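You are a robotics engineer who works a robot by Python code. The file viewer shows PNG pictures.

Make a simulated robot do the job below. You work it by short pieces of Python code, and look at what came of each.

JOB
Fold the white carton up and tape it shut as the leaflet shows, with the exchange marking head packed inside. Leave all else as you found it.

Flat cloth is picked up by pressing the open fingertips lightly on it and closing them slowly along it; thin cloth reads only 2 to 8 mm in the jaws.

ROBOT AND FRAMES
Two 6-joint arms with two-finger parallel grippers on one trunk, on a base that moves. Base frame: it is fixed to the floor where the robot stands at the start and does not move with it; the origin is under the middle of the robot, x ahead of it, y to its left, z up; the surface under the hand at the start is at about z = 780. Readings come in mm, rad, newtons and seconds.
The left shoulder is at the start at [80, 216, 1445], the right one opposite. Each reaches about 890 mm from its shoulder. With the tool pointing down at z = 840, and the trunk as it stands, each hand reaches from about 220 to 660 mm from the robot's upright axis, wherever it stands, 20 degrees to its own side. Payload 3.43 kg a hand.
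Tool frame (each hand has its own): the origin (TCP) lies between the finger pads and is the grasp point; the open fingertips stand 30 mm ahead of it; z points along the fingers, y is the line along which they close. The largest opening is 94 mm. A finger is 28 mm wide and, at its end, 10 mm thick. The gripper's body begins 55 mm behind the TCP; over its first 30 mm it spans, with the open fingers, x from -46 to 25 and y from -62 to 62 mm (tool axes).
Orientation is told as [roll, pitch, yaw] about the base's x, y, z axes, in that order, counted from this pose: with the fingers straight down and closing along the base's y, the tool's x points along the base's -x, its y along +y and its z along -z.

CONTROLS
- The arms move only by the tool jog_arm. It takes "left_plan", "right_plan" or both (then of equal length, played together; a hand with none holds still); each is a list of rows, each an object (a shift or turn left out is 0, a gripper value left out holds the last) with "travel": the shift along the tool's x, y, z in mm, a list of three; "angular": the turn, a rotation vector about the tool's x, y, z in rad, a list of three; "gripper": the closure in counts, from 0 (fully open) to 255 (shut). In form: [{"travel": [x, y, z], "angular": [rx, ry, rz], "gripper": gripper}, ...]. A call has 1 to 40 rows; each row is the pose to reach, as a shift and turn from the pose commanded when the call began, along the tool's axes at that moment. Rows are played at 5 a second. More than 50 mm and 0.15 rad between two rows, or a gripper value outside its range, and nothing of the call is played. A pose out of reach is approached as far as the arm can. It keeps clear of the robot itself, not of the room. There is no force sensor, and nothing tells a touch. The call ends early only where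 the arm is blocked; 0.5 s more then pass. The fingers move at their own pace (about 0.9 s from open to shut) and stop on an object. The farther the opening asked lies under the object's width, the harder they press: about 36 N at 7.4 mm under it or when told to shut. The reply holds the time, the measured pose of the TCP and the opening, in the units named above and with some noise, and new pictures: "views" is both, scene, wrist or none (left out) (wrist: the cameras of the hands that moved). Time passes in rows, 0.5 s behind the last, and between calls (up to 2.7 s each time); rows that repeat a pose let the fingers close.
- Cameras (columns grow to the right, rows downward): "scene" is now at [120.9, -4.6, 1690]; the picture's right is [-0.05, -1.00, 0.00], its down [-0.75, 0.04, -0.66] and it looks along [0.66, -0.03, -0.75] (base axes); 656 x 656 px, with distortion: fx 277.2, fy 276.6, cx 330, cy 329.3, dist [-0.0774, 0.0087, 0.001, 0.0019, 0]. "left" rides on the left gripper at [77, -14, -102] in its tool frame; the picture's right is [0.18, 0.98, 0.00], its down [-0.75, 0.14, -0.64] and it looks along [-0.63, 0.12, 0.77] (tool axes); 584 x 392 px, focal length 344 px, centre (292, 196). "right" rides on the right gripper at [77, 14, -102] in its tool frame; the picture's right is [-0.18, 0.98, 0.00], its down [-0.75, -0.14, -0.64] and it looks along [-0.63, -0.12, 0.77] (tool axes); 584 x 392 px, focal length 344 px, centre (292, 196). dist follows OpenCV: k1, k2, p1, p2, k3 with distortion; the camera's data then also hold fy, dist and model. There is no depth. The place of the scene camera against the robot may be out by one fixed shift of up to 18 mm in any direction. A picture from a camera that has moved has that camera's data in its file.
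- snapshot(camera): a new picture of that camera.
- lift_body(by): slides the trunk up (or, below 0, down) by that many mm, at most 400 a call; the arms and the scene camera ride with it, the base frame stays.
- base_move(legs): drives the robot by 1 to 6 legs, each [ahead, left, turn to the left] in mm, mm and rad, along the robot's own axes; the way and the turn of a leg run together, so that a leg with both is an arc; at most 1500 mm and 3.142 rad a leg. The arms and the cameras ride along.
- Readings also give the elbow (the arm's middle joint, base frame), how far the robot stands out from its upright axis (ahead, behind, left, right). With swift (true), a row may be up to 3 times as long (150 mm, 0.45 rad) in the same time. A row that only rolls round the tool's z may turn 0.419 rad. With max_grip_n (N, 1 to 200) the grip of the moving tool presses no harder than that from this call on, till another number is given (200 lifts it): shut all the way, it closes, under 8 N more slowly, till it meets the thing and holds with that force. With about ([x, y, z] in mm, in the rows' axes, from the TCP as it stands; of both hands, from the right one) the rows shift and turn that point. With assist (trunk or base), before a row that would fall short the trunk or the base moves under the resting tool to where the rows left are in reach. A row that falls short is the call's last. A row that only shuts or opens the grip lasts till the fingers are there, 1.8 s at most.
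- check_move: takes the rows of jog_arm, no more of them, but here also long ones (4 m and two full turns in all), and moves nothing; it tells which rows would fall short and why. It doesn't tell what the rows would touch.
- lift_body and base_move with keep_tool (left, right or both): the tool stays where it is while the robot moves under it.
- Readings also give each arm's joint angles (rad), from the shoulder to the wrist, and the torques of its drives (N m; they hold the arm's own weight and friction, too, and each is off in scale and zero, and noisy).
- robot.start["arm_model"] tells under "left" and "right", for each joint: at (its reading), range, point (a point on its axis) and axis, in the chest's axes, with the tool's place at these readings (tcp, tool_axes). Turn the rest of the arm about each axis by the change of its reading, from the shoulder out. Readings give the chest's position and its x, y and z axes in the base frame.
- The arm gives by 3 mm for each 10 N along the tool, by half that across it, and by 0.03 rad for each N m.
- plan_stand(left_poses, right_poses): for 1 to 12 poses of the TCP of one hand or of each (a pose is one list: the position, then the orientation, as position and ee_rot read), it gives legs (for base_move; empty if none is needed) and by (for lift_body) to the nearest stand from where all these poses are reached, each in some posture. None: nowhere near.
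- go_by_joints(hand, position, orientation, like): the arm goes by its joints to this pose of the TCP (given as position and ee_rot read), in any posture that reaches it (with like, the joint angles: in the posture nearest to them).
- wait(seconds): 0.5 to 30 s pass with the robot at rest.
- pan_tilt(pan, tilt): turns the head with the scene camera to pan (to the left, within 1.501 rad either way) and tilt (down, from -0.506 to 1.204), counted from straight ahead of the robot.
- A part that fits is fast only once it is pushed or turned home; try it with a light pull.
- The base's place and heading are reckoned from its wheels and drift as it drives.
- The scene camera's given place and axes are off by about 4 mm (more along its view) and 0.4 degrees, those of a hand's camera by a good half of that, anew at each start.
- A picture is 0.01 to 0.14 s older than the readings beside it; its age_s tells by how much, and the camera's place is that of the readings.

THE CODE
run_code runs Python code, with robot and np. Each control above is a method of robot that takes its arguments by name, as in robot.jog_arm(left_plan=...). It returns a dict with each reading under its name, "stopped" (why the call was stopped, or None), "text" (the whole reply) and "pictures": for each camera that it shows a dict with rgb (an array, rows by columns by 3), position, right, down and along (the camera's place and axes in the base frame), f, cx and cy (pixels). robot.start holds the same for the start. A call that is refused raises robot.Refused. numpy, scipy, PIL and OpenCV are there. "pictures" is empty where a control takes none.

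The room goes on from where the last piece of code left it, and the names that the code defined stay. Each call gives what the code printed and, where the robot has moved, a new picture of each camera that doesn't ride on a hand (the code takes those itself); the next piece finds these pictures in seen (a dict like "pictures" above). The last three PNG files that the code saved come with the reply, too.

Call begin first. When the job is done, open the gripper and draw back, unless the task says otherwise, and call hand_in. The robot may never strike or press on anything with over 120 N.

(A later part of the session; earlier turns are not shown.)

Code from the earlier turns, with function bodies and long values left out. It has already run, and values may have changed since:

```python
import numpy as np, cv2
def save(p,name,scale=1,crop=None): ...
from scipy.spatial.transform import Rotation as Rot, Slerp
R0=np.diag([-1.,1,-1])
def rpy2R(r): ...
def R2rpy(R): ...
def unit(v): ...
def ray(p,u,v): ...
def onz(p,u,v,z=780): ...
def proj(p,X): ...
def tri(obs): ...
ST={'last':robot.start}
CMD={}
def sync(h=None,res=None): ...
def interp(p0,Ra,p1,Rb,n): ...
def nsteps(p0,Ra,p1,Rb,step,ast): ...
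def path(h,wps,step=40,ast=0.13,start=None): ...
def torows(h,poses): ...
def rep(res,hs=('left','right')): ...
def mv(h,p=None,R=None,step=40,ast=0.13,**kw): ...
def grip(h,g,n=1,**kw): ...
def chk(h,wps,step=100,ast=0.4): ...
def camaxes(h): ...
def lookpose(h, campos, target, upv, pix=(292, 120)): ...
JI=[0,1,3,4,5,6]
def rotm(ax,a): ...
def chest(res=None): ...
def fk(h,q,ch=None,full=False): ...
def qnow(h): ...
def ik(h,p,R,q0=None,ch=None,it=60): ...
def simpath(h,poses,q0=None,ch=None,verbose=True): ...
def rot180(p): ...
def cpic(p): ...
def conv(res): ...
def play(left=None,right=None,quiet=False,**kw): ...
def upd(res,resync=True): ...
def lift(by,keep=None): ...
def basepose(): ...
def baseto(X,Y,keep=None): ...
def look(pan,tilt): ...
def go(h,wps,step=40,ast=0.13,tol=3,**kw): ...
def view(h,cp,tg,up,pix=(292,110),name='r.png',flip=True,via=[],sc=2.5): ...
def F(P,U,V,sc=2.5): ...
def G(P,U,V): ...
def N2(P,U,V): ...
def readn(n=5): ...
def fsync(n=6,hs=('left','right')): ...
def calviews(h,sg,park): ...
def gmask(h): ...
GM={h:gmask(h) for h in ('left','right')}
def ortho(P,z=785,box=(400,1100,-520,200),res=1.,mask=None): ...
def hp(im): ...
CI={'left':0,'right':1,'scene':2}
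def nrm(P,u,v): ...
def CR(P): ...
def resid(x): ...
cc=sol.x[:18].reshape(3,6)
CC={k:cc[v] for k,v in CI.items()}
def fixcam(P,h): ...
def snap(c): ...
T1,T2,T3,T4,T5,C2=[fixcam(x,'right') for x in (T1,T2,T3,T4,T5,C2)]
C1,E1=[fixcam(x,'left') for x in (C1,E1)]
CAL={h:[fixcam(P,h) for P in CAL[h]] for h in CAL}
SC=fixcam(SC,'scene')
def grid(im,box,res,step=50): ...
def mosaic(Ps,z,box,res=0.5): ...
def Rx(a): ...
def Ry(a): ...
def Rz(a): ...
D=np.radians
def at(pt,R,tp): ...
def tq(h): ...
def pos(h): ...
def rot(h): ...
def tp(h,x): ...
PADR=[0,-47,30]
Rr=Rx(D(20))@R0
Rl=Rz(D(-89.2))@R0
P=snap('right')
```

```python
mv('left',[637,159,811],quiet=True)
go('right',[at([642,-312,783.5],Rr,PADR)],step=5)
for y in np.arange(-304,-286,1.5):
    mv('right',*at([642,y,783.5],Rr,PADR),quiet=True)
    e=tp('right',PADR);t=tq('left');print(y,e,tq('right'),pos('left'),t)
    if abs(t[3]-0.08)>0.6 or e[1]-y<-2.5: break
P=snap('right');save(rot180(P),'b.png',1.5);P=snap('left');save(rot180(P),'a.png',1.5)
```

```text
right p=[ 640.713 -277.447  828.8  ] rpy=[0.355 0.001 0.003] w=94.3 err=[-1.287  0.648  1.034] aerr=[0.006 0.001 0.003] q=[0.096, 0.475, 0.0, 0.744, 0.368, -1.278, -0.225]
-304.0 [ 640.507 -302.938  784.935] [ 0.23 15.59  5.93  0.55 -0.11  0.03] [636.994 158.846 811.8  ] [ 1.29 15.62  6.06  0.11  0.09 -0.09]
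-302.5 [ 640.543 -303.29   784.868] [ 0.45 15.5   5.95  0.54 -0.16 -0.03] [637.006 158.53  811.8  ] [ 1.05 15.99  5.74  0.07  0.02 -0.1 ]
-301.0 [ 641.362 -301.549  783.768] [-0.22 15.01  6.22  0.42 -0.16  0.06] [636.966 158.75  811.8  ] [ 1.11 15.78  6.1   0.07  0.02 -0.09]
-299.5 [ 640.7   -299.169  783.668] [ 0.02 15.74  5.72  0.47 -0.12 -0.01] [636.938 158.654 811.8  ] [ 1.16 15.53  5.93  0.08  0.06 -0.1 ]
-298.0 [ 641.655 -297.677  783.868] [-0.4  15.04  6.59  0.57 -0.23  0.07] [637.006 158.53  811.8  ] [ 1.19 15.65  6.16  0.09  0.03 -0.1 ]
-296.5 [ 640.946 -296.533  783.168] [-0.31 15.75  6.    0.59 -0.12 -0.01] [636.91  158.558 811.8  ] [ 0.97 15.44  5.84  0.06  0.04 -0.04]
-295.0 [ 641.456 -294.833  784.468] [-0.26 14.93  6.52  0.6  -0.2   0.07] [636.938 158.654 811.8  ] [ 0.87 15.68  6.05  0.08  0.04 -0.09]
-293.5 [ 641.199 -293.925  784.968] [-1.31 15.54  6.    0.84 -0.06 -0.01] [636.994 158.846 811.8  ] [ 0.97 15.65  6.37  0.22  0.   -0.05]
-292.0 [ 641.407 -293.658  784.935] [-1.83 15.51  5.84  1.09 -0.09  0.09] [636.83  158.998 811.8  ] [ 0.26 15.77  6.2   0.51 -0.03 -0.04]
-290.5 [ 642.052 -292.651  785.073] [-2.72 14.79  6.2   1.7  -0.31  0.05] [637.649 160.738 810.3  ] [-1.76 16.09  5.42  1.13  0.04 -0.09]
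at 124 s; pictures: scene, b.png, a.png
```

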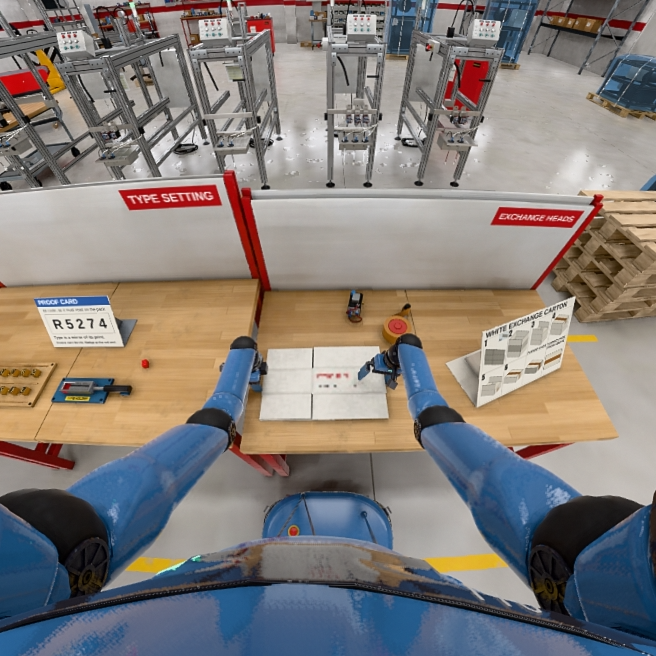

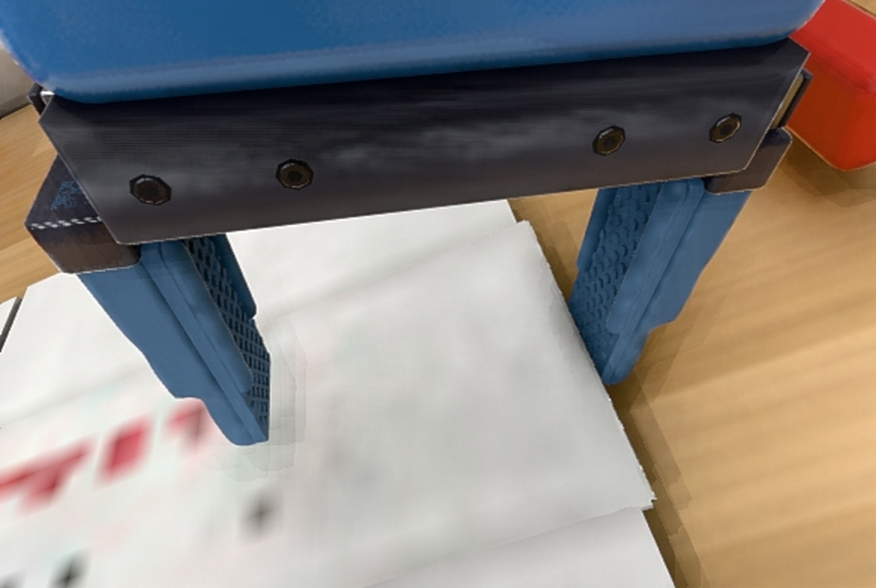

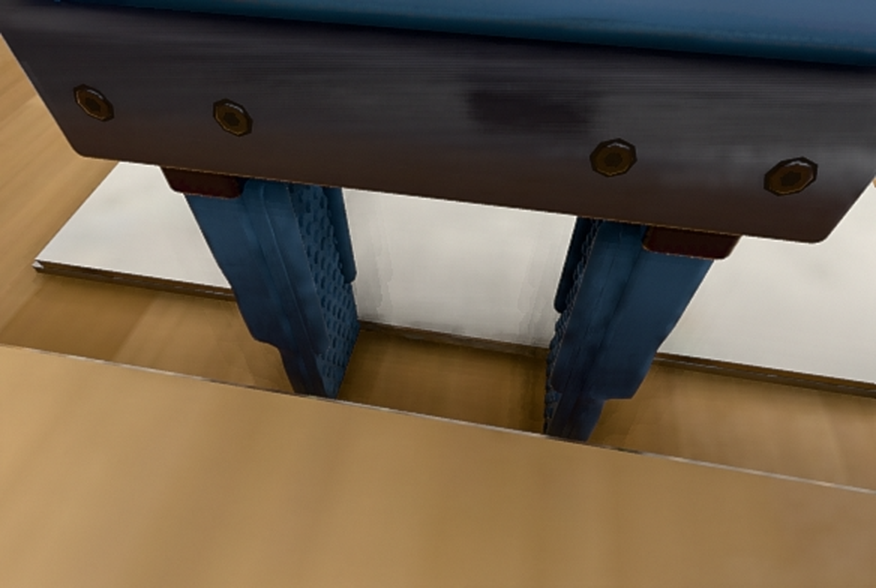

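```python
a_=178.;th0=D(2.6)
def arcpt(th,extra=0): return np.array([642,-290.5+extra+a_*(np.cos(th0)-np.cos(th)),783.5+a_*(np.sin(th)-np.sin(th0))])
for th in (4,6,9,12,16,20,25):
    mv('right',*at(arcpt(D(th)),Rr,PADR),step=4,quiet=True)
    t=tq('left');print(th,tp('right',PADR)-arcpt(D(th)),tq('right'),pos('left'),t)
    if abs(t[3]-0.08)>5: break
P=snap('right');save(rot180(P),'b.png',1.5);P=snap('left');save(rot180(P),'a.png',1.5)
```

```text
4 [-0.397 -1.438  0.731] [-3.11 14.79  6.4   1.76 -0.41  0.11] [637.621 160.642 810.3  ] [-1.55 16.18  5.52  1.17  0.01 -0.05]
6 [-2.414 -1.393  0.741] [-3.14 14.93  6.24  1.89 -0.39  0.14] [637.58  160.862 810.3  ] [-1.59 15.5   5.87  1.27  0.01 -0.03]
9 [-0.721 -2.296  1.004] [-3.71 14.69  6.59  2.15 -0.32  0.11] [637.54  161.082 810.3  ] [-2.2  15.7   6.19  1.44  0.03 -0.08]
12 [-0.214 -3.022  0.842] [-4.04 15.04  6.68  2.3  -0.36  0.13] [637.596 161.274 810.3  ] [-2.38 15.37  6.19  1.47  0.    0.02]
16 [-1.261 -2.052  0.886] [-3.97 14.86  6.03  2.25 -0.08  0.08] [638.277 160.035 811.3  ] [-2.29 15.68  5.6   1.55 -0.02 -0.08]
20 [-1.263 -3.436  1.504] [-3.7  14.5   6.16  2.25 -0.06  0.15] [638.345 159.911 811.3  ] [-2.7  15.65  5.91  1.52  0.03 -0.02]
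25 [-0.504 -2.961  1.061] [-3.78 14.18  6.17  2.49 -0.09  0.06] [638.181 160.063 811.2  ] [-3.05 15.64  6.04  1.63 -0.1  -0.01]
at 132 s; pictures: scene, b.png, a.png
```

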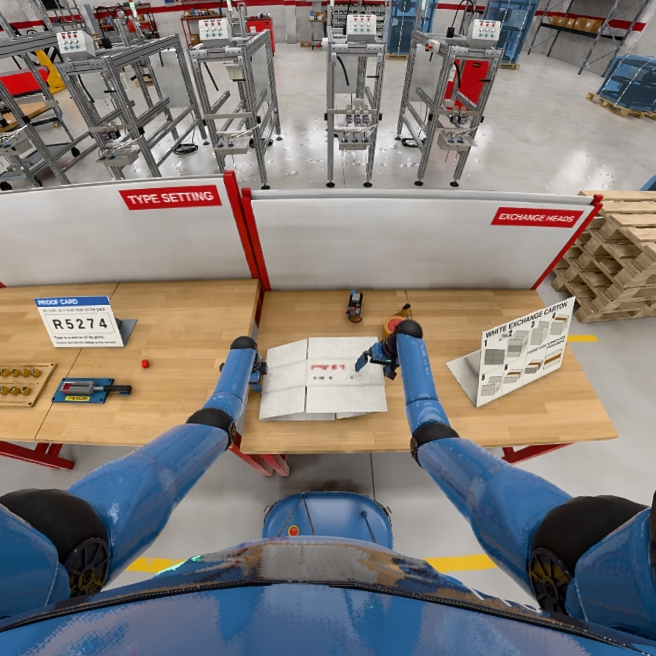

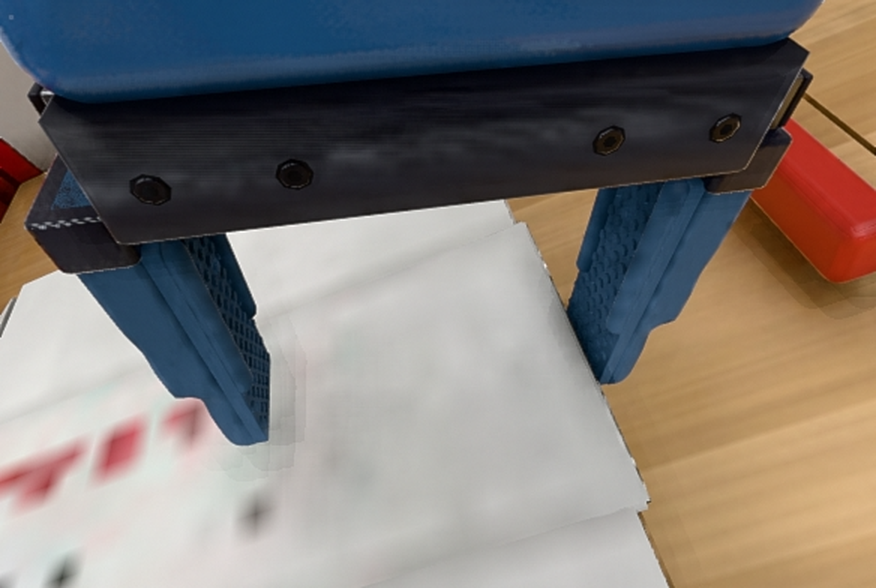

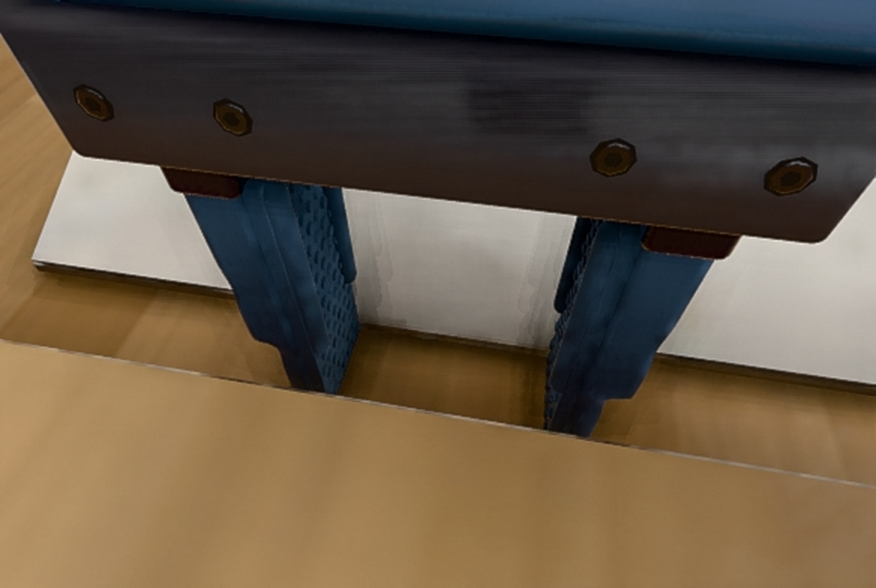

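```python
def Rg(g): return Rx(D(g))@R0
for th,g in ((30,19),(36,17),(42,15),(48,13),(53,12),(58,11)):
    mv('right',*at(arcpt(D(th)),Rg(g),PADR),step=6,quiet=True)
    t=tq('left');print(th,tp('right',PADR)-arcpt(D(th)),tq('right'),pos('left'),t)
    if abs(t[3]-0.08)>5: break
P=snap('right');save(rot180(P),'b.png',1.5);save(snap('scene'),'a.png',4,(220,290,450,450))
for th,g in ((53,12),(48,13),(42,15)):
    mv('right',*at(arcpt(D(th)),Rg(g),PADR),step=6,quiet=True)
    t=tq('left');print(th,tp('right',PADR)-arcpt(D(th)),tq('right'),pos('left'),t)
    if t[3]<0.5: break
```

```text
30 [-0.095 -3.289  2.643] [-4.11 14.08  6.12  2.38  0.    0.07] [638.017 160.215 811.1  ] [-2.94 16.32  5.58  1.65 -0.12 -0.1 ]
36 [-0.78  -1.465  1.162] [-3.72 13.2   6.39  1.98 -0.09  0.11] [638.193 159.747 811.   ] [-1.85 16.12  5.79  1.31 -0.18 -0.08]
42 [-0.937 -2.159  1.658] [-1.47 13.45  6.52  1.44  0.1   0.03] [639.009 160.759 810.4  ] [-1.4  15.64  6.63  1.    0.04 -0.05]
48 [-1.674 -2.034  1.726] [-2.34 14.66  6.99  1.33  0.13  0.07] [638.993 160.347 810.3  ] [-0.25 16.36  6.22  0.81 -0.01 -0.1 ]
53 [-0.863 -1.122  2.479] [-1.3  15.59  7.01  1.08  0.12  0.04] [639.061 160.224 810.3  ] [-0.16 16.24  6.67  0.69 -0.01 -0.08]
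58 [-1.343 -0.876  1.345] [-0.96 15.19  7.16  0.9   0.06  0.07] [637.35  158.638 809.3  ] [-0.28 16.13  7.09  0.6   0.04 -0.1 ]
53 [ 0.093 -0.313  1.879] [-0.63 14.26  7.33  0.7  -0.04  0.02] [637.555 158.266 809.7  ] [ 0.23 16.21  6.5   0.41  0.01 -0.1 ]
at 139 s; pictures: scene, b.png, a.png
```

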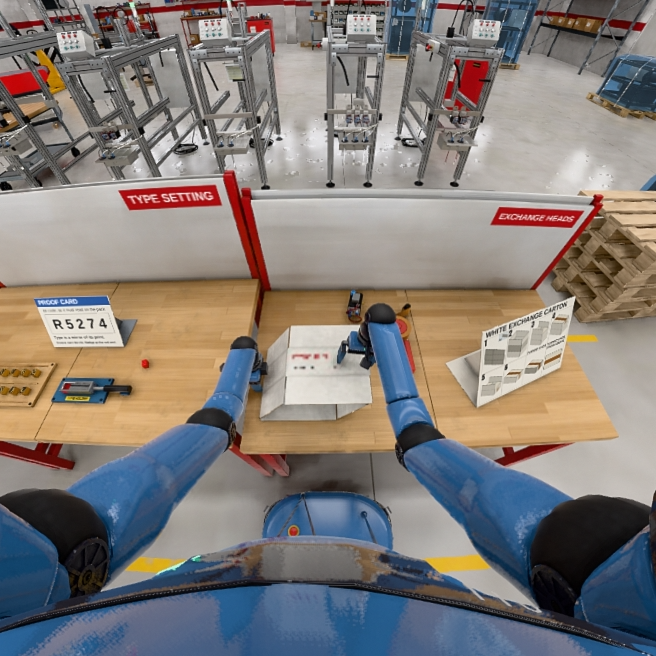

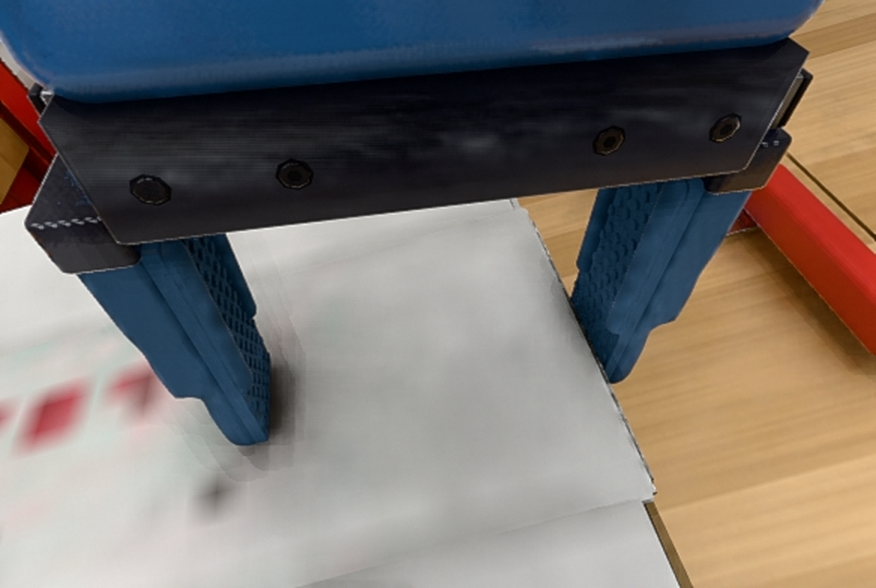

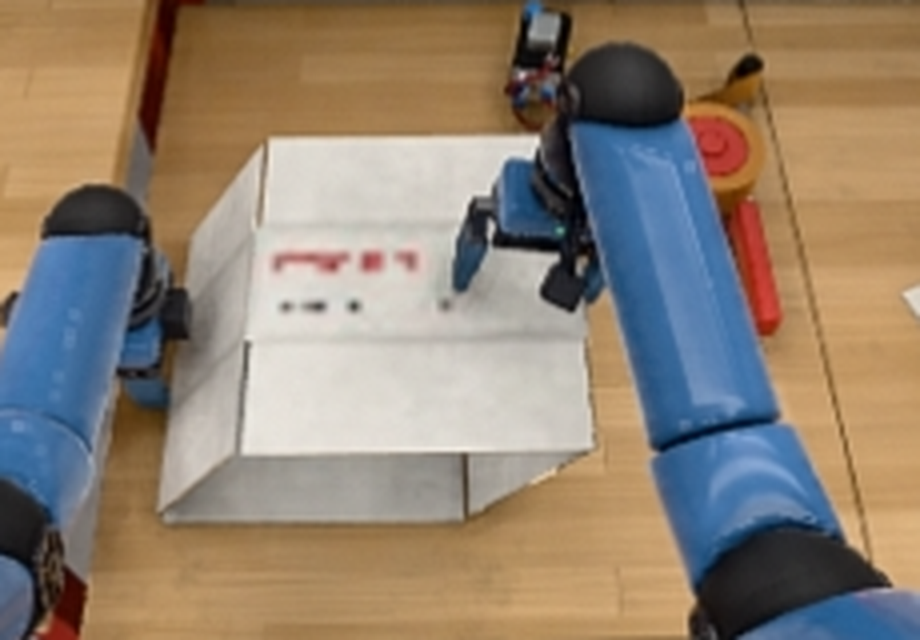

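```python
def lstop(YA,th,tilt):
    R=Rx(-D(tilt))@Rl;h=28*np.sin(D(tilt))+1.5
    return at([637-0.0,YA-(h-1.5)/np.tan(D(th)),780.7+h],R,[-14,0,30])
def rpush(YA,th,g,dz=0): return at(arcpt(D(th))+[0,YA-145,dz],Rg(g),PADR)
def seq(keys,fl,fr,n):
    L=[];Rr_=[]
    for k0,k1 in zip(keys[:-1],keys[1:]):
        for t in np.arange(1,n+1)/n:
            k=np.array(k0,float)*(1-t)+np.array(k1,float)*t;L.append(fl(k));Rr_.append(fr(k))
    return L,Rr_
keys=[(145,53,0,12,0),(100,62,0,11,-2),(20,74,12,11,-5)]
L,Rr_=seq(keys,lambda k:lstop(k[0],k[1],k[2]),lambda k:rpush(k[0],k[1],k[3],k[4]),10)
simpath('left',L);simpath('right',Rr_)
play(left=L,right=Rr_);print(tq('left'),tq('right'))
save(snap('scene'),'a.png',4,(220,290,450,450));P=snap('right');save(rot180(P),'b.png',1.5)
```

```text
left: n=20 worst=0.0 margin=0.72 jump=0.02 qend=[-0.102  0.451  0.759  0.224 -1.196 -1.527]
right: n=20 worst=0.0 margin=0.22 jump=0.01 qend=[-0.035  0.364  1.432  0.197 -1.788  0.07 ]
 left p=[636.538  38.381 814.7  ] rpy=[-0.004 -0.21  -1.563] w=55.1 err=[-0.267  0.121  0.245] aerr=[-0.001  0.001 -0.007] q=[-0.099, 0.454, 0.0, 0.756, 0.223, -1.196, -1.536]
 right p=[ 639.812 -246.88   980.9  ] rpy=[ 0.203 -0.002  0.002] w=94.3 err=[-2.188 -0.546  0.953] aerr=[ 0.011 -0.002  0.002] q=[-0.028, 0.361, 0.0, 1.442, 0.208, -1.794, 0.063]
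[-0.97 15.96  5.98  1.08  0.15 -0.08] [-1.33 13.86  6.1   0.5  -0.01 -0.03]
at 143 s; pictures: scene, a.png, b.png
```

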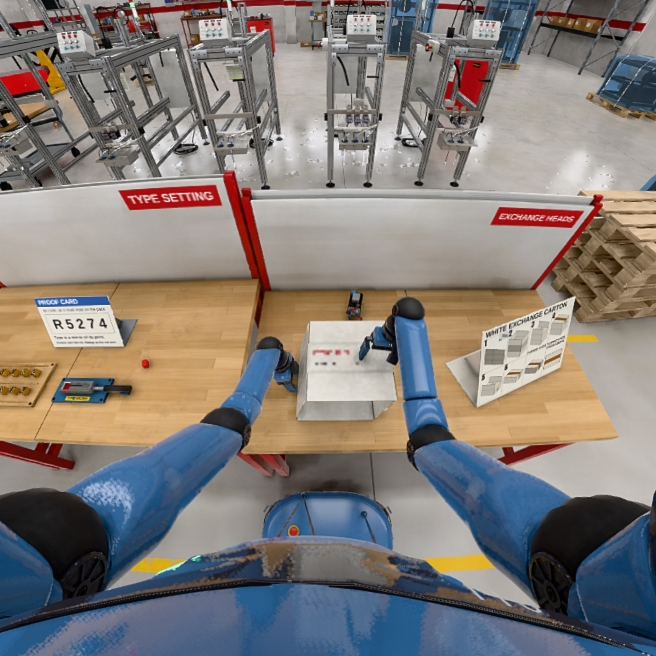

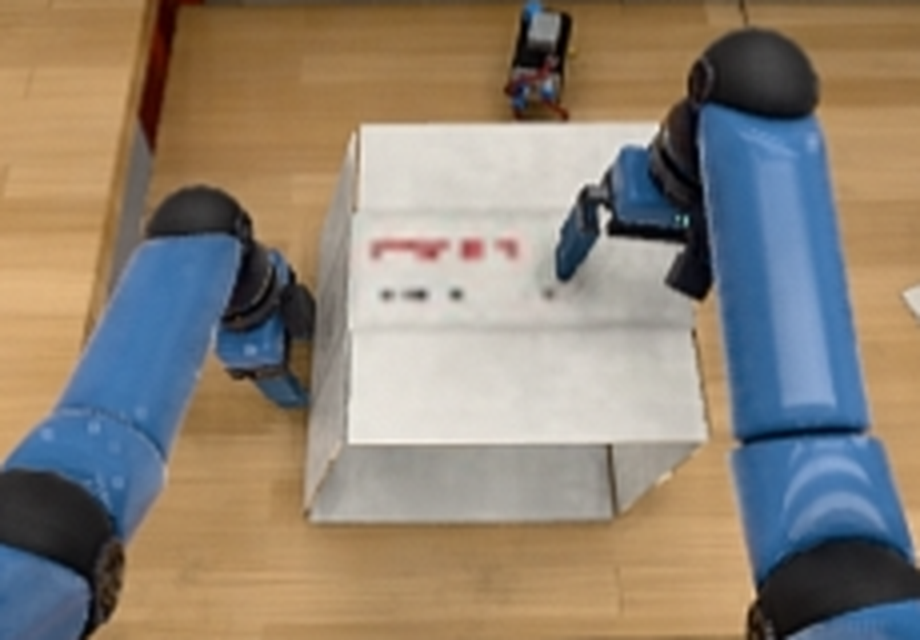

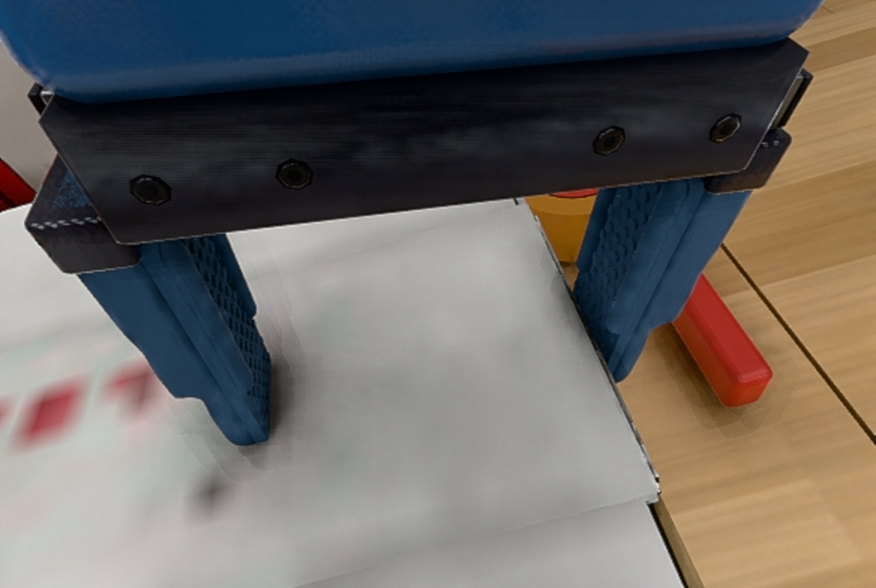

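```python
keys=[(20,74,12,11,-5),(5,82,37,11,-6),(5,106,37,11,-6)]
L,Rr_=seq(keys,lambda k:lstop(k[0],k[1],k[2]),lambda k:rpush(k[0],k[1],k[3],k[4]),10)
simpath('left',L);simpath('right',Rr_)
play(left=L,right=Rr_);print(tq('left'),tq('right'))
Sx=snap('scene');save(Sx,'a.png',4,(220,290,450,450))
go('right',[rpush(5,95,11,-3),rpush(5,85,11,0),(rpush(5,78,11,0)[0]+[0,0,6],None)],step=6)
Sy=snap('scene');save(Sy,'b.png',4,(220,290,450,450))
```

```text
left: n=20 worst=0.1 margin=0.18 jump=0.17 qend=[ 0.07   0.663  0.218  0.754 -1.071 -2.057]
right: n=20 worst=0.0 margin=0.21 jump=0.02 qend=[-0.205  0.392  1.386  0.191 -1.738  0.232]
 left p=[635.287  41.245 814.1  ] rpy=[-0.006 -0.652 -1.561] w=55.1 err=[-1.517  2.178 -0.485] aerr=[-0.006 -0.004 -0.005] q=[0.077, 0.649, 0.0, 0.243, 0.754, -1.086, -2.061]
 right p=[ 640.759 -165.195  980.6  ] rpy=[ 0.186 -0.001  0.004] w=94.3 err=[-1.241 -1.988  1.653] aerr=[-0.006 -0.001  0.004] q=[-0.202, 0.389, 0.0, 1.393, 0.187, -1.742, 0.227]
[-0.77 18.2   4.62  1.11 -0.72 -0.13] [-2.81 15.38  6.63  1.4   0.37  0.08]
 right p=[ 640.87  -249.687  995.6  ] rpy=[0.196 0.001 0.002] w=94.3 err=[-1.13  -0.408  1.648] aerr=[0.004 0.001 0.002] q=[-0.026, 0.367, 0.0, 1.473, 0.202, -1.831, 0.068]
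at 151 s; pictures: scene, a.png, b.png
```

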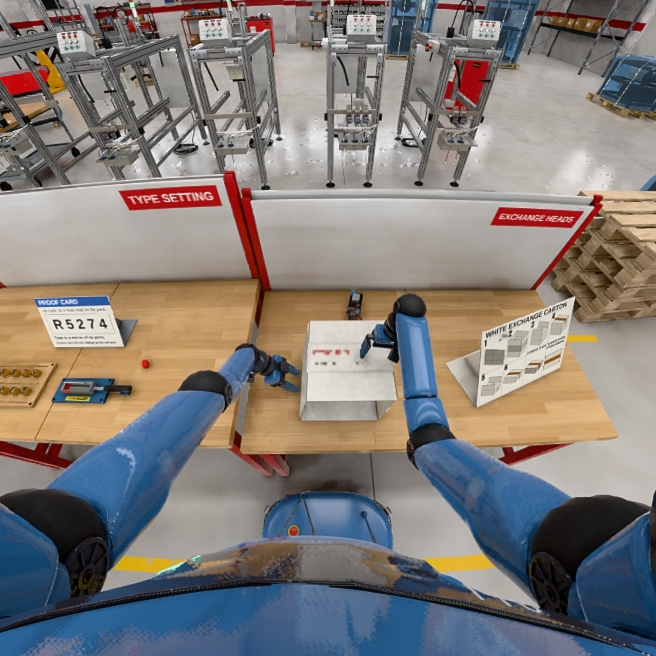

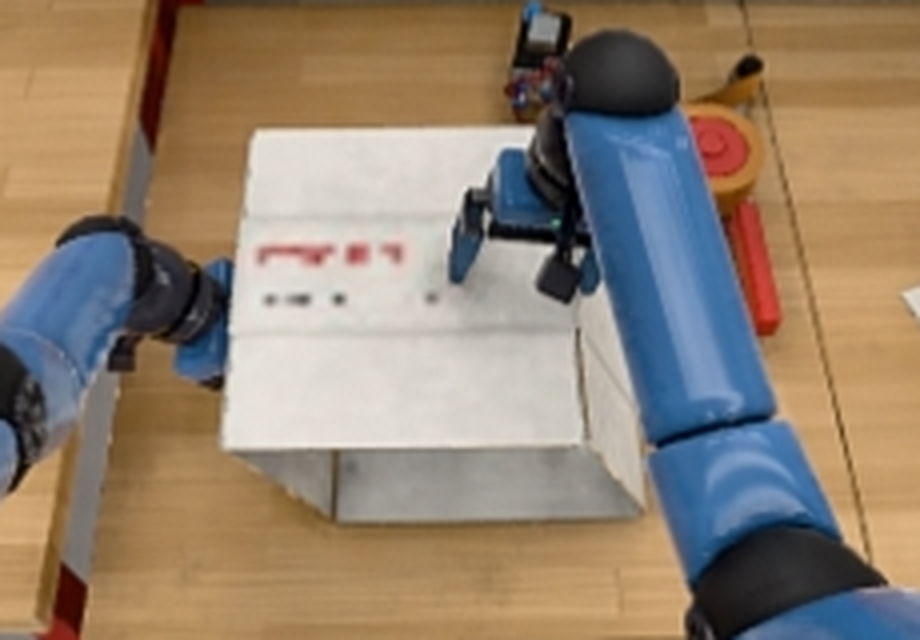

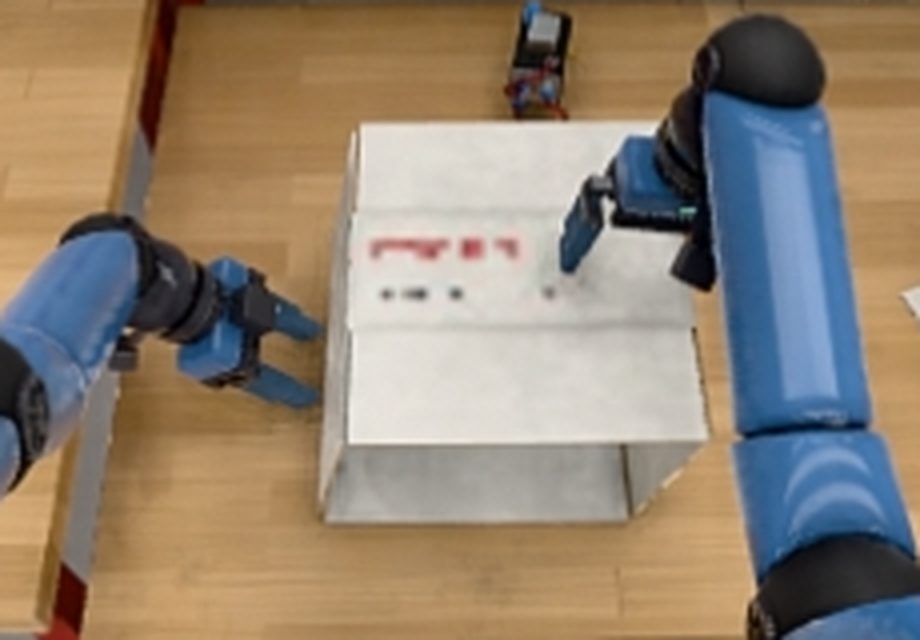

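```python
go('right',[(CMD['right'][0]+[0,-30,15],None)],step=10)
go('right',[([600,-340,1030],rpy2R([0,-0.3,0])),([440,-330,1020],rpy2R([0,-0.6,0]))])
go('left',[(CMD['left'][0]+[0,30,40],None),([600,110,950],Rl),([450,110,1000],rpy2R([0,-0.6,0]))])
grip('left',0,n=3,quiet=True)
Sx=snap('scene');save(Sx,'a.png',4,(220,290,450,450))
```

```text
right p=[ 641.919 -280.818 1010.   ] rpy=[ 0.196 -0.001  0.004] w=94.3 err=[-0.081 -1.539  1.048] aerr=[ 0.004 -0.001  0.004] q=[0.037, 0.377, 0.0, 1.504, 0.206, -1.883, 0.016]
 right p=[ 438.988 -331.884 1020.5  ] rpy=[ 0.002 -0.595 -0.003] w=94.3 err=[-1.012 -1.884  0.5  ] aerr=[ 0.002  0.005 -0.002] q=[0.19, -0.522, 0.0, 2.367, 0.115, -1.262, -0.195]
 left p=[450.548 111.11  999.2  ] rpy=[-0.002 -0.606 -0.004] w=55.1 err=[ 0.548  1.11  -0.8  ] aerr=[-0.002 -0.006 -0.005] q=[-0.115, -0.518, 0.0, 2.297, -0.072, -1.176, 0.126]
at 161 s; pictures: scene, a.png
```

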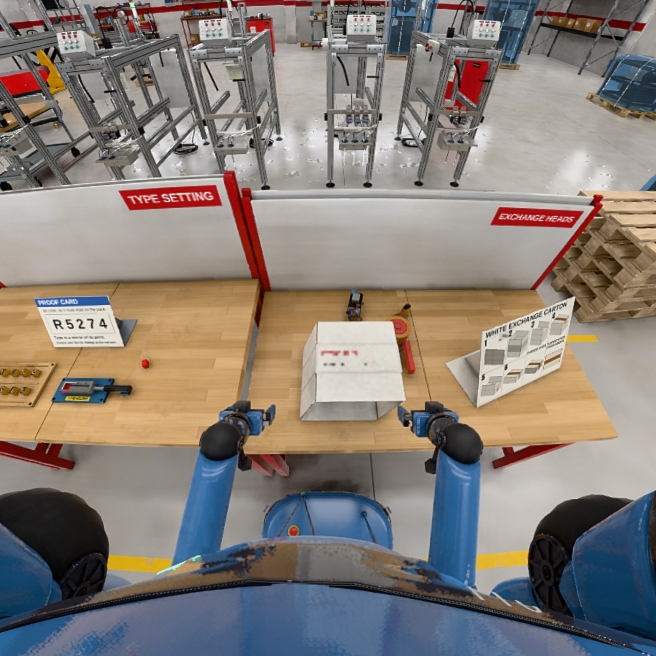

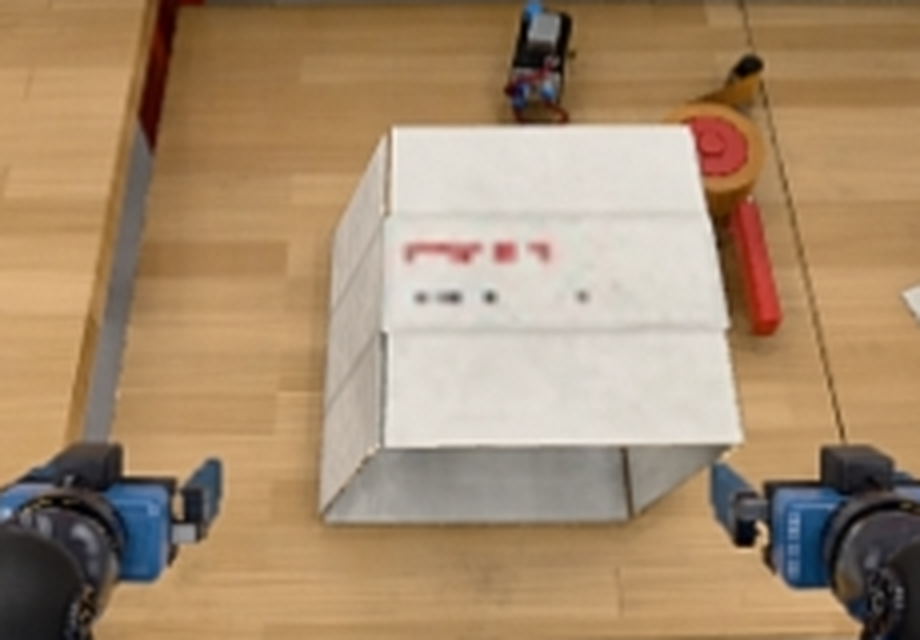

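```python
def stand_eval(seqs,Xb,Yb,Z,q0s=None):
    ch=(np.array([Xb,Yb,Z],float),Rz(-0.006));out={}
    for h,ps in seqs.items():
        best=None
        for q0 in (q0s[h] if q0s else [np.array([0,0.3,1.6,0,-1.5,0])]):
            q,e,a=ik(h,ps[0][0],ps[0][1],q0,ch,100)
            w=simpath(h,ps,q,ch,False);s5=min(abs(x[4]) for x in w[3]);el=min(x[2] for x in w[3])
            sc=min(w[1],s5-0.1,el-0.45)-w[0]*0.01-(w[2]>0.8)
            if best is None or sc>best[0]: best=(sc,w[0],w[1],s5,w[3])
        out[h]=best
    return min(v[0] for v in out.values()),out
def search(seqs,Xs,Ys,Zs,q0s=None,top=5):
    res=[(stand_eval(seqs,X,Y,Z,q0s),(X,Y,Z)) for X in Xs for Y in Ys for Z in Zs];res.sort(key=lambda r:-r[0][0])
    for (sc,o),k in res[:top]: print(k,round(sc,2),{h:(round(v[1],1),round(v[2],2),round(v[3],2)) for h,v in o.items()})
    return res
Sx=snap('scene')
def SZ(P,U,V,x0=220,y0=290,sc=4): return (P,x0+U/sc,y0+V/sc)
def onx(P,u,v,X):
    d=ray(P,u,v);o=P['position'];return o+d*(X-o[0])/d[0]
print(onz(*SZ(Sx,324,521),781),onz(*SZ(Sx,628,520),781),onz(*SZ(Sx,385,447),950),onz(*SZ(Sx,742,442),950))
def pinch(Yh,th,phi,r=120,X=535):
    d=np.array([0,-np.cos(D(th)),np.sin(D(th))]);R=Rx(D(90-th))@Ry(-D(90-phi))@R0
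    return (np.array([X,Yh,782.3])+r*d,R)
def boxmove(P,c0,c1,Rb): return (c1+Rb@(P[0]-c0),Rb@P[1])
YA=3;c0=np.array([640,YA-129,870.])
for phi in (5,20):
    sq={h:[pinch(Y,th,phi) for th in (70,90,110,128,90)] for h,Y in (('left',YA),('right',YA-258))}
    print('bend',phi);search(sq,(-60,0,60),(-130,),(1150,1225,1300,1400),top=3)
    sq={h:[boxmove(pinch(Y,90,phi),c0,np.array([600,-126,z]),Ry(D(a))) for a,z in ((0,880),(15,920),(30,945),(45,955),(60,955),(75,950),(90,925))] for h,Y in (('left',YA),('right',YA-258))}
    print('stand',phi);search(sq,(-60,0,60),(-130,),(1225,1300,1400,1500),top=3)
```

```text
[496.788   2.384 781.   ] [ 495.415 -253.49   781.   ] [496.573 -55.424 950.   ] [ 497.376 -311.805  950.   ]
bend 5
(-60, -130, 1150) 0.42 {'left': (np.float64(0.0), np.float64(0.42), np.float64(0.52)), 'right': (np.float64(0.0), np.float64(0.43), np.float64(0.61))}
(0, -130, 1150) 0.26 {'left': (np.float64(0.0), np.float64(0.26), np.float64(0.51)), 'right': (np.float64(0.0), np.float64(0.27), np.float64(0.61))}
(60, -130, 1300) -0.03 {'left': (np.float64(0.0), np.float64(0.57), np.float64(0.07)), 'right': (np.float64(0.0), np.float64(0.58), np.float64(0.2))}
stand 5
(-60, -130, 1300) -0.57 {'left': (np.float64(57.4), np.float64(0.0), np.float64(0.35)), 'right': (np.float64(52.1), np.float64(0.0), np.float64(0.37))}
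(0, -130, 1500) -0.75 {'left': (np.float64(0.0), np.float64(0.25), np.float64(0.37)), 'right': (np.float64(0.0), np.float64(0.26), np.float64(0.4))}
(60, -130, 1500) -0.89 {'left': (np.float64(0.0), np.float64(0.11), np.float64(0.44)), 'right': (np.float64(0.0), np.float64(0.12), np.float64(0.48))}
bend 20
(-60, -130, 1150) 0.35 {'left': (np.float64(0.0), np.float64(0.35), np.float64(0.91)), 'right': (np.float64(0.0), np.float64(0.36), np.float64(1.01))}
(0, -130, 1150) 0.18 {'left': (np.float64(0.0), np.float64(0.18), np.float64(0.93)), 'right': (np.float64(0.0), np.float64(0.19), np.float64(1.02))}
(-60, -130, 1225) -0.49 {'left': (np.float64(0.0), np.float64(0.51), np.float64(0.69)), 'right': (np.float64(0.0), np.float64(0.52), np.float64(0.76))}
stand 20
(-60, -130, 1400) -0.34 {'left': (np.float64(28.6), np.float64(0.0), np.float64(0.4)), 'right': (np.float64(32.1), np.float64(0.01), np.float64(0.42))}
(0, -130, 1400) -0.9 {'left': (np.float64(89.9), np.float64(0.0), np.float64(0.44)), 'right': (np.float64(84.7), np.float64(0.0), np.float64(0.47))}
(60, -130, 1500) -1.11 {'left': (np.float64(11.5), np.float64(0.0), np.float64(0.44)), 'right': (np.float64(8.1), np.float64(0.0), np.float64(0.47))}
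at 161 s; pictures: none, as the robot has not moved
```

```python
def go2(wl,wr,step=40,ast=0.13,tol=3,**kw):
    L=[];R_=[];sl,sr=CMD['left'],CMD['right']
    for a,b in zip(wl,wr):
        a=(np.array(a[0],float) if a[0] is not None else sl[0],a[1] if a[1] is not None else sl[1]);b=(np.array(b[0],float) if b[0] is not None else sr[0],b[1] if b[1] is not None else sr[1])
        n=max(nsteps(*sl,*a,step,ast),nsteps(*sr,*b,step,ast));L+=interp(*sl,*a,n);R_+=interp(*sr,*b,n);sl,sr=a,b
    for h,pp in (('left',L),('right',R_)):
        w=simpath(h,pp,verbose=False)
        if w[0]>tol or w[2]>0.9: simpath(h,pp);raise RuntimeError('not reachable')
    return play(left=L,right=R_,**kw)
Rf=Ry(-D(78))@R0
go2([([500,80,1130],rpy2R([0,-0.8,0])),([560,20,1215],Rf)],[([500,-280,1130],rpy2R([0,-0.8,0])),([560,-240,1215],Rf)])
baseto(-50,-130);lift(-305);rep(ST['last'])
PL=snap('left');PR=snap('right');save(rot180(PL),'a.png',2);save(rot180(PR),'b.png',2)
```

```text
left p=[ 560.064   20.005 1214.   ] rpy=[-0.016 -1.365  0.013] w=93.9 err=[ 0.064  0.005 -1.   ] aerr=[-0.003 -0.004 -0.003] q=[-0.513, -0.271, 0.0, 2.423, -0.649, -0.929, 0.545]
 right p=[ 559.152 -241.336 1215.5  ] rpy=[ 0.012 -1.36  -0.01 ] w=94.3 err=[-0.848 -1.336  0.5  ] aerr=[0.003 0.001 0.002] q=[-0.283, -0.323, 0.0, 2.47, -0.365, -0.829, 0.312]
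chest [ -54.537 -135.251 1472.1  ] heading -0.012999999999999956
chest [ -53.369 -135.174 1168.6  ] heading -0.012999999999999956
 left p=[424.638 -32.779 911.3  ] rpy=[-0.017 -1.363  0.009] w=93.9 err=[0. 0. 0.] aerr=[0. 0. 0.] q=[-0.511, -0.272, 0.0, 2.421, -0.649, -0.925, 0.546]
 right p=[ 423.248 -296.48   911.3  ] rpy=[ 0.01  -1.358 -0.01 ] w=94.3 err=[0. 0. 0.] aerr=[0. 0. 0.] q=[-0.281, -0.325, 0.0, 2.468, -0.363, -0.827, 0.312]
at 170 s; pictures: scene, a.png, b.png
```

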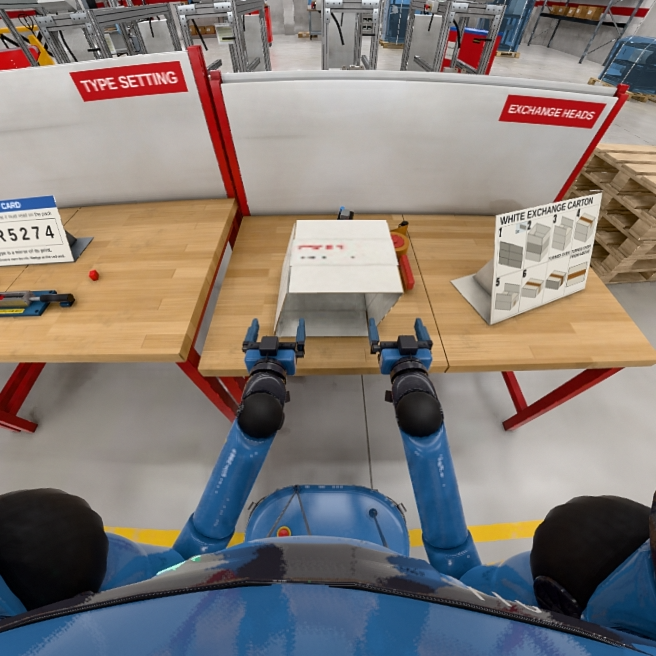

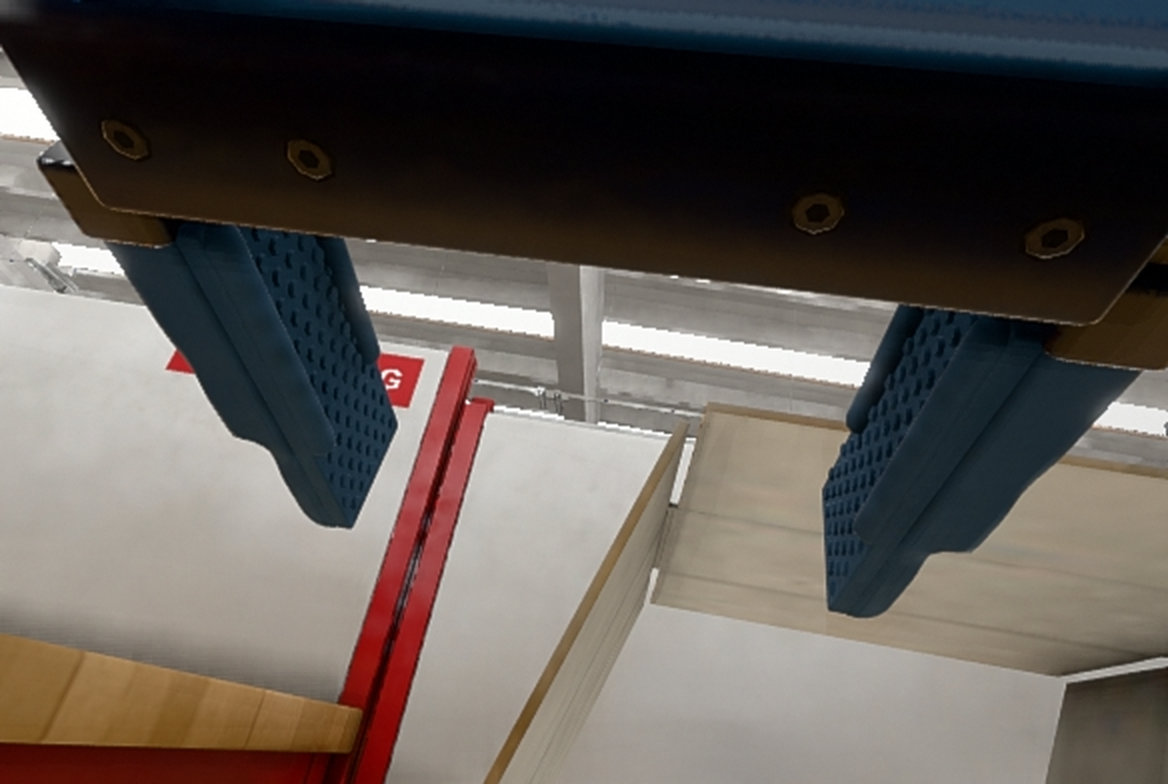

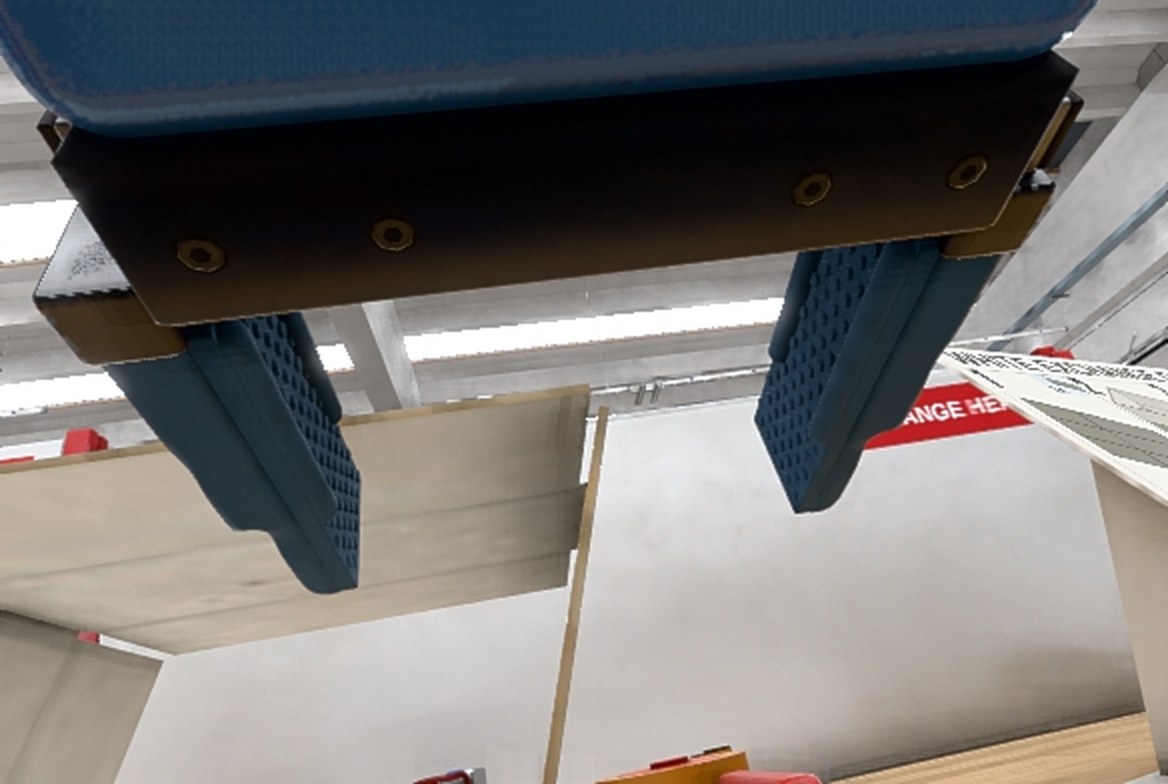

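```python
Sx=snap('scene');save(Sx,'a.png',5,(240,200,440,370))
print('table pts',onz(*G(PR,1145,712),781))
for n,o in dict(Ltop=G(PL,681,421),Llow=G(PL,492,782),topflapL=G(PL,707,404),topflapL2=G(PL,1160,462)).items(): print(n,onx(*o,496),onx(*o,500))
for n,o in dict(Rtop=G(PR,603,408),Rlow=G(PR,551,782),topflapR=G(PR,589,385),topflapR2=G(PR,5,462)).items(): print(n,onx(*o,499),onx(*o,503))
print('far top-right corner',tri([G(PL,1063,676),G(PR,566,586)]),'far top-left',tri([G(PL,652,602),G(PR,172,655)]))
```

```text
table pts [1101.154 -927.615  781.   ]
Ltop [496.    -50.454 949.268] [500.    -50.58  951.258]
Llow [496.    -18.203 849.448] [500.    -17.623 849.255]
topflapL [496.    -57.383 956.118] [500.    -57.66  958.258]
topflapL2 [ 496.    -182.472  958.607] [ 500.    -185.485  960.802]
Rtop [ 499.    -314.353  950.106] [ 503.    -315.01   952.022]
Rlow [ 499.    -281.465  849.878] [ 503.    -281.456  849.763]
topflapR [ 499.    -311.443  959.065] [ 503.    -312.042  961.163]
topflapR2 [ 499.    -135.626  960.57 ] [ 503.    -132.661  962.698]
far top-right corner (array([ 776.659, -309.109,  954.743]), [0.2551478832504567, 0.2551478832505077]) far top-left (array([776.258, -55.962, 954.629]), [0.15935814970137738, 0.15935814970138165])
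at 170 s; pictures: a.png
```

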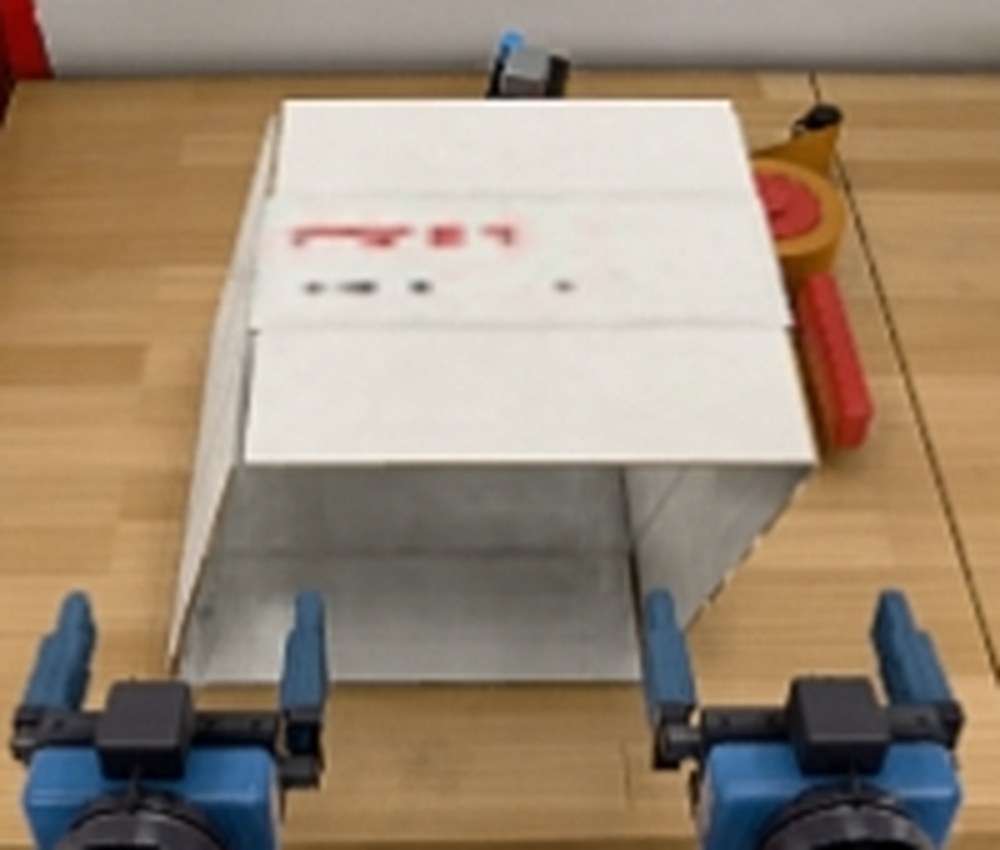

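```python
def cnt(w): return int(round(255*(1-w/94)))
def pinch(h,th,phi=8,r=115,X=530,YA=1.3,dz=0):
    d=np.array([0,-np.cos(D(th)),np.sin(D(th))]);n=np.array([0,np.sin(D(th)),np.cos(D(th))])*(1 if h=='left' else -1)
    R=Rx(D(90-th))@Ry(-D(90-phi))@R0
    return (np.array([X,YA if h=='left' else YA-260,783.7+dz])+r*d+1.5*n,R)
play(left=[CMD['left']+(cnt(40),)]*3,right=[CMD['right']+(cnt(40),)]*3,quiet=True)
go2([pinch('left',72,X=450)],[pinch('right',72,X=450)],step=20)
go2([pinch('left',72)],[pinch('right',72)],step=12)
PL=snap('left');PR=snap('right');save(np.hstack([rot180(PL),rot180(PR)]),'a.png',1.2)
```

```text
left p=[449.61  -32.855 891.3  ] rpy=[ 1.177 -1.23  -1.151] w=40.2 err=[-0.39  -0.045 -2.235] aerr=[-0.    -0.004  0.003] q=[-0.503, -0.244, 0.0, 2.281, -0.82, -0.805, 0.403]
 right p=[ 450.938 -294.014  892.6  ] rpy=[ 1.153 -1.228 -1.129] w=39.7 err=[ 0.938  1.65  -0.008] aerr=[-0.002  0.004  0.003] q=[-0.222, -0.3, 0.0, 2.335, -0.284, -0.621, 0.571]
 left p=[529.926 -32.779 889.9  ] rpy=[ 1.177 -1.229 -1.15 ] w=40.2 err=[-0.074  0.031 -3.635] aerr=[ 0.001 -0.004  0.004] q=[-0.379, -0.04, 0.0, 2.087, -0.675, -0.737, 0.279]
 right p=[ 531.461 -293.582  892.2  ] rpy=[ 1.152 -1.228 -1.129] w=39.7 err=[ 1.461  2.081 -0.408] aerr=[-0.002  0.004  0.002] q=[-0.169, -0.077, 0.0, 2.133, -0.192, -0.632, 0.485]
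at 175 s; pictures: scene, a.png
```

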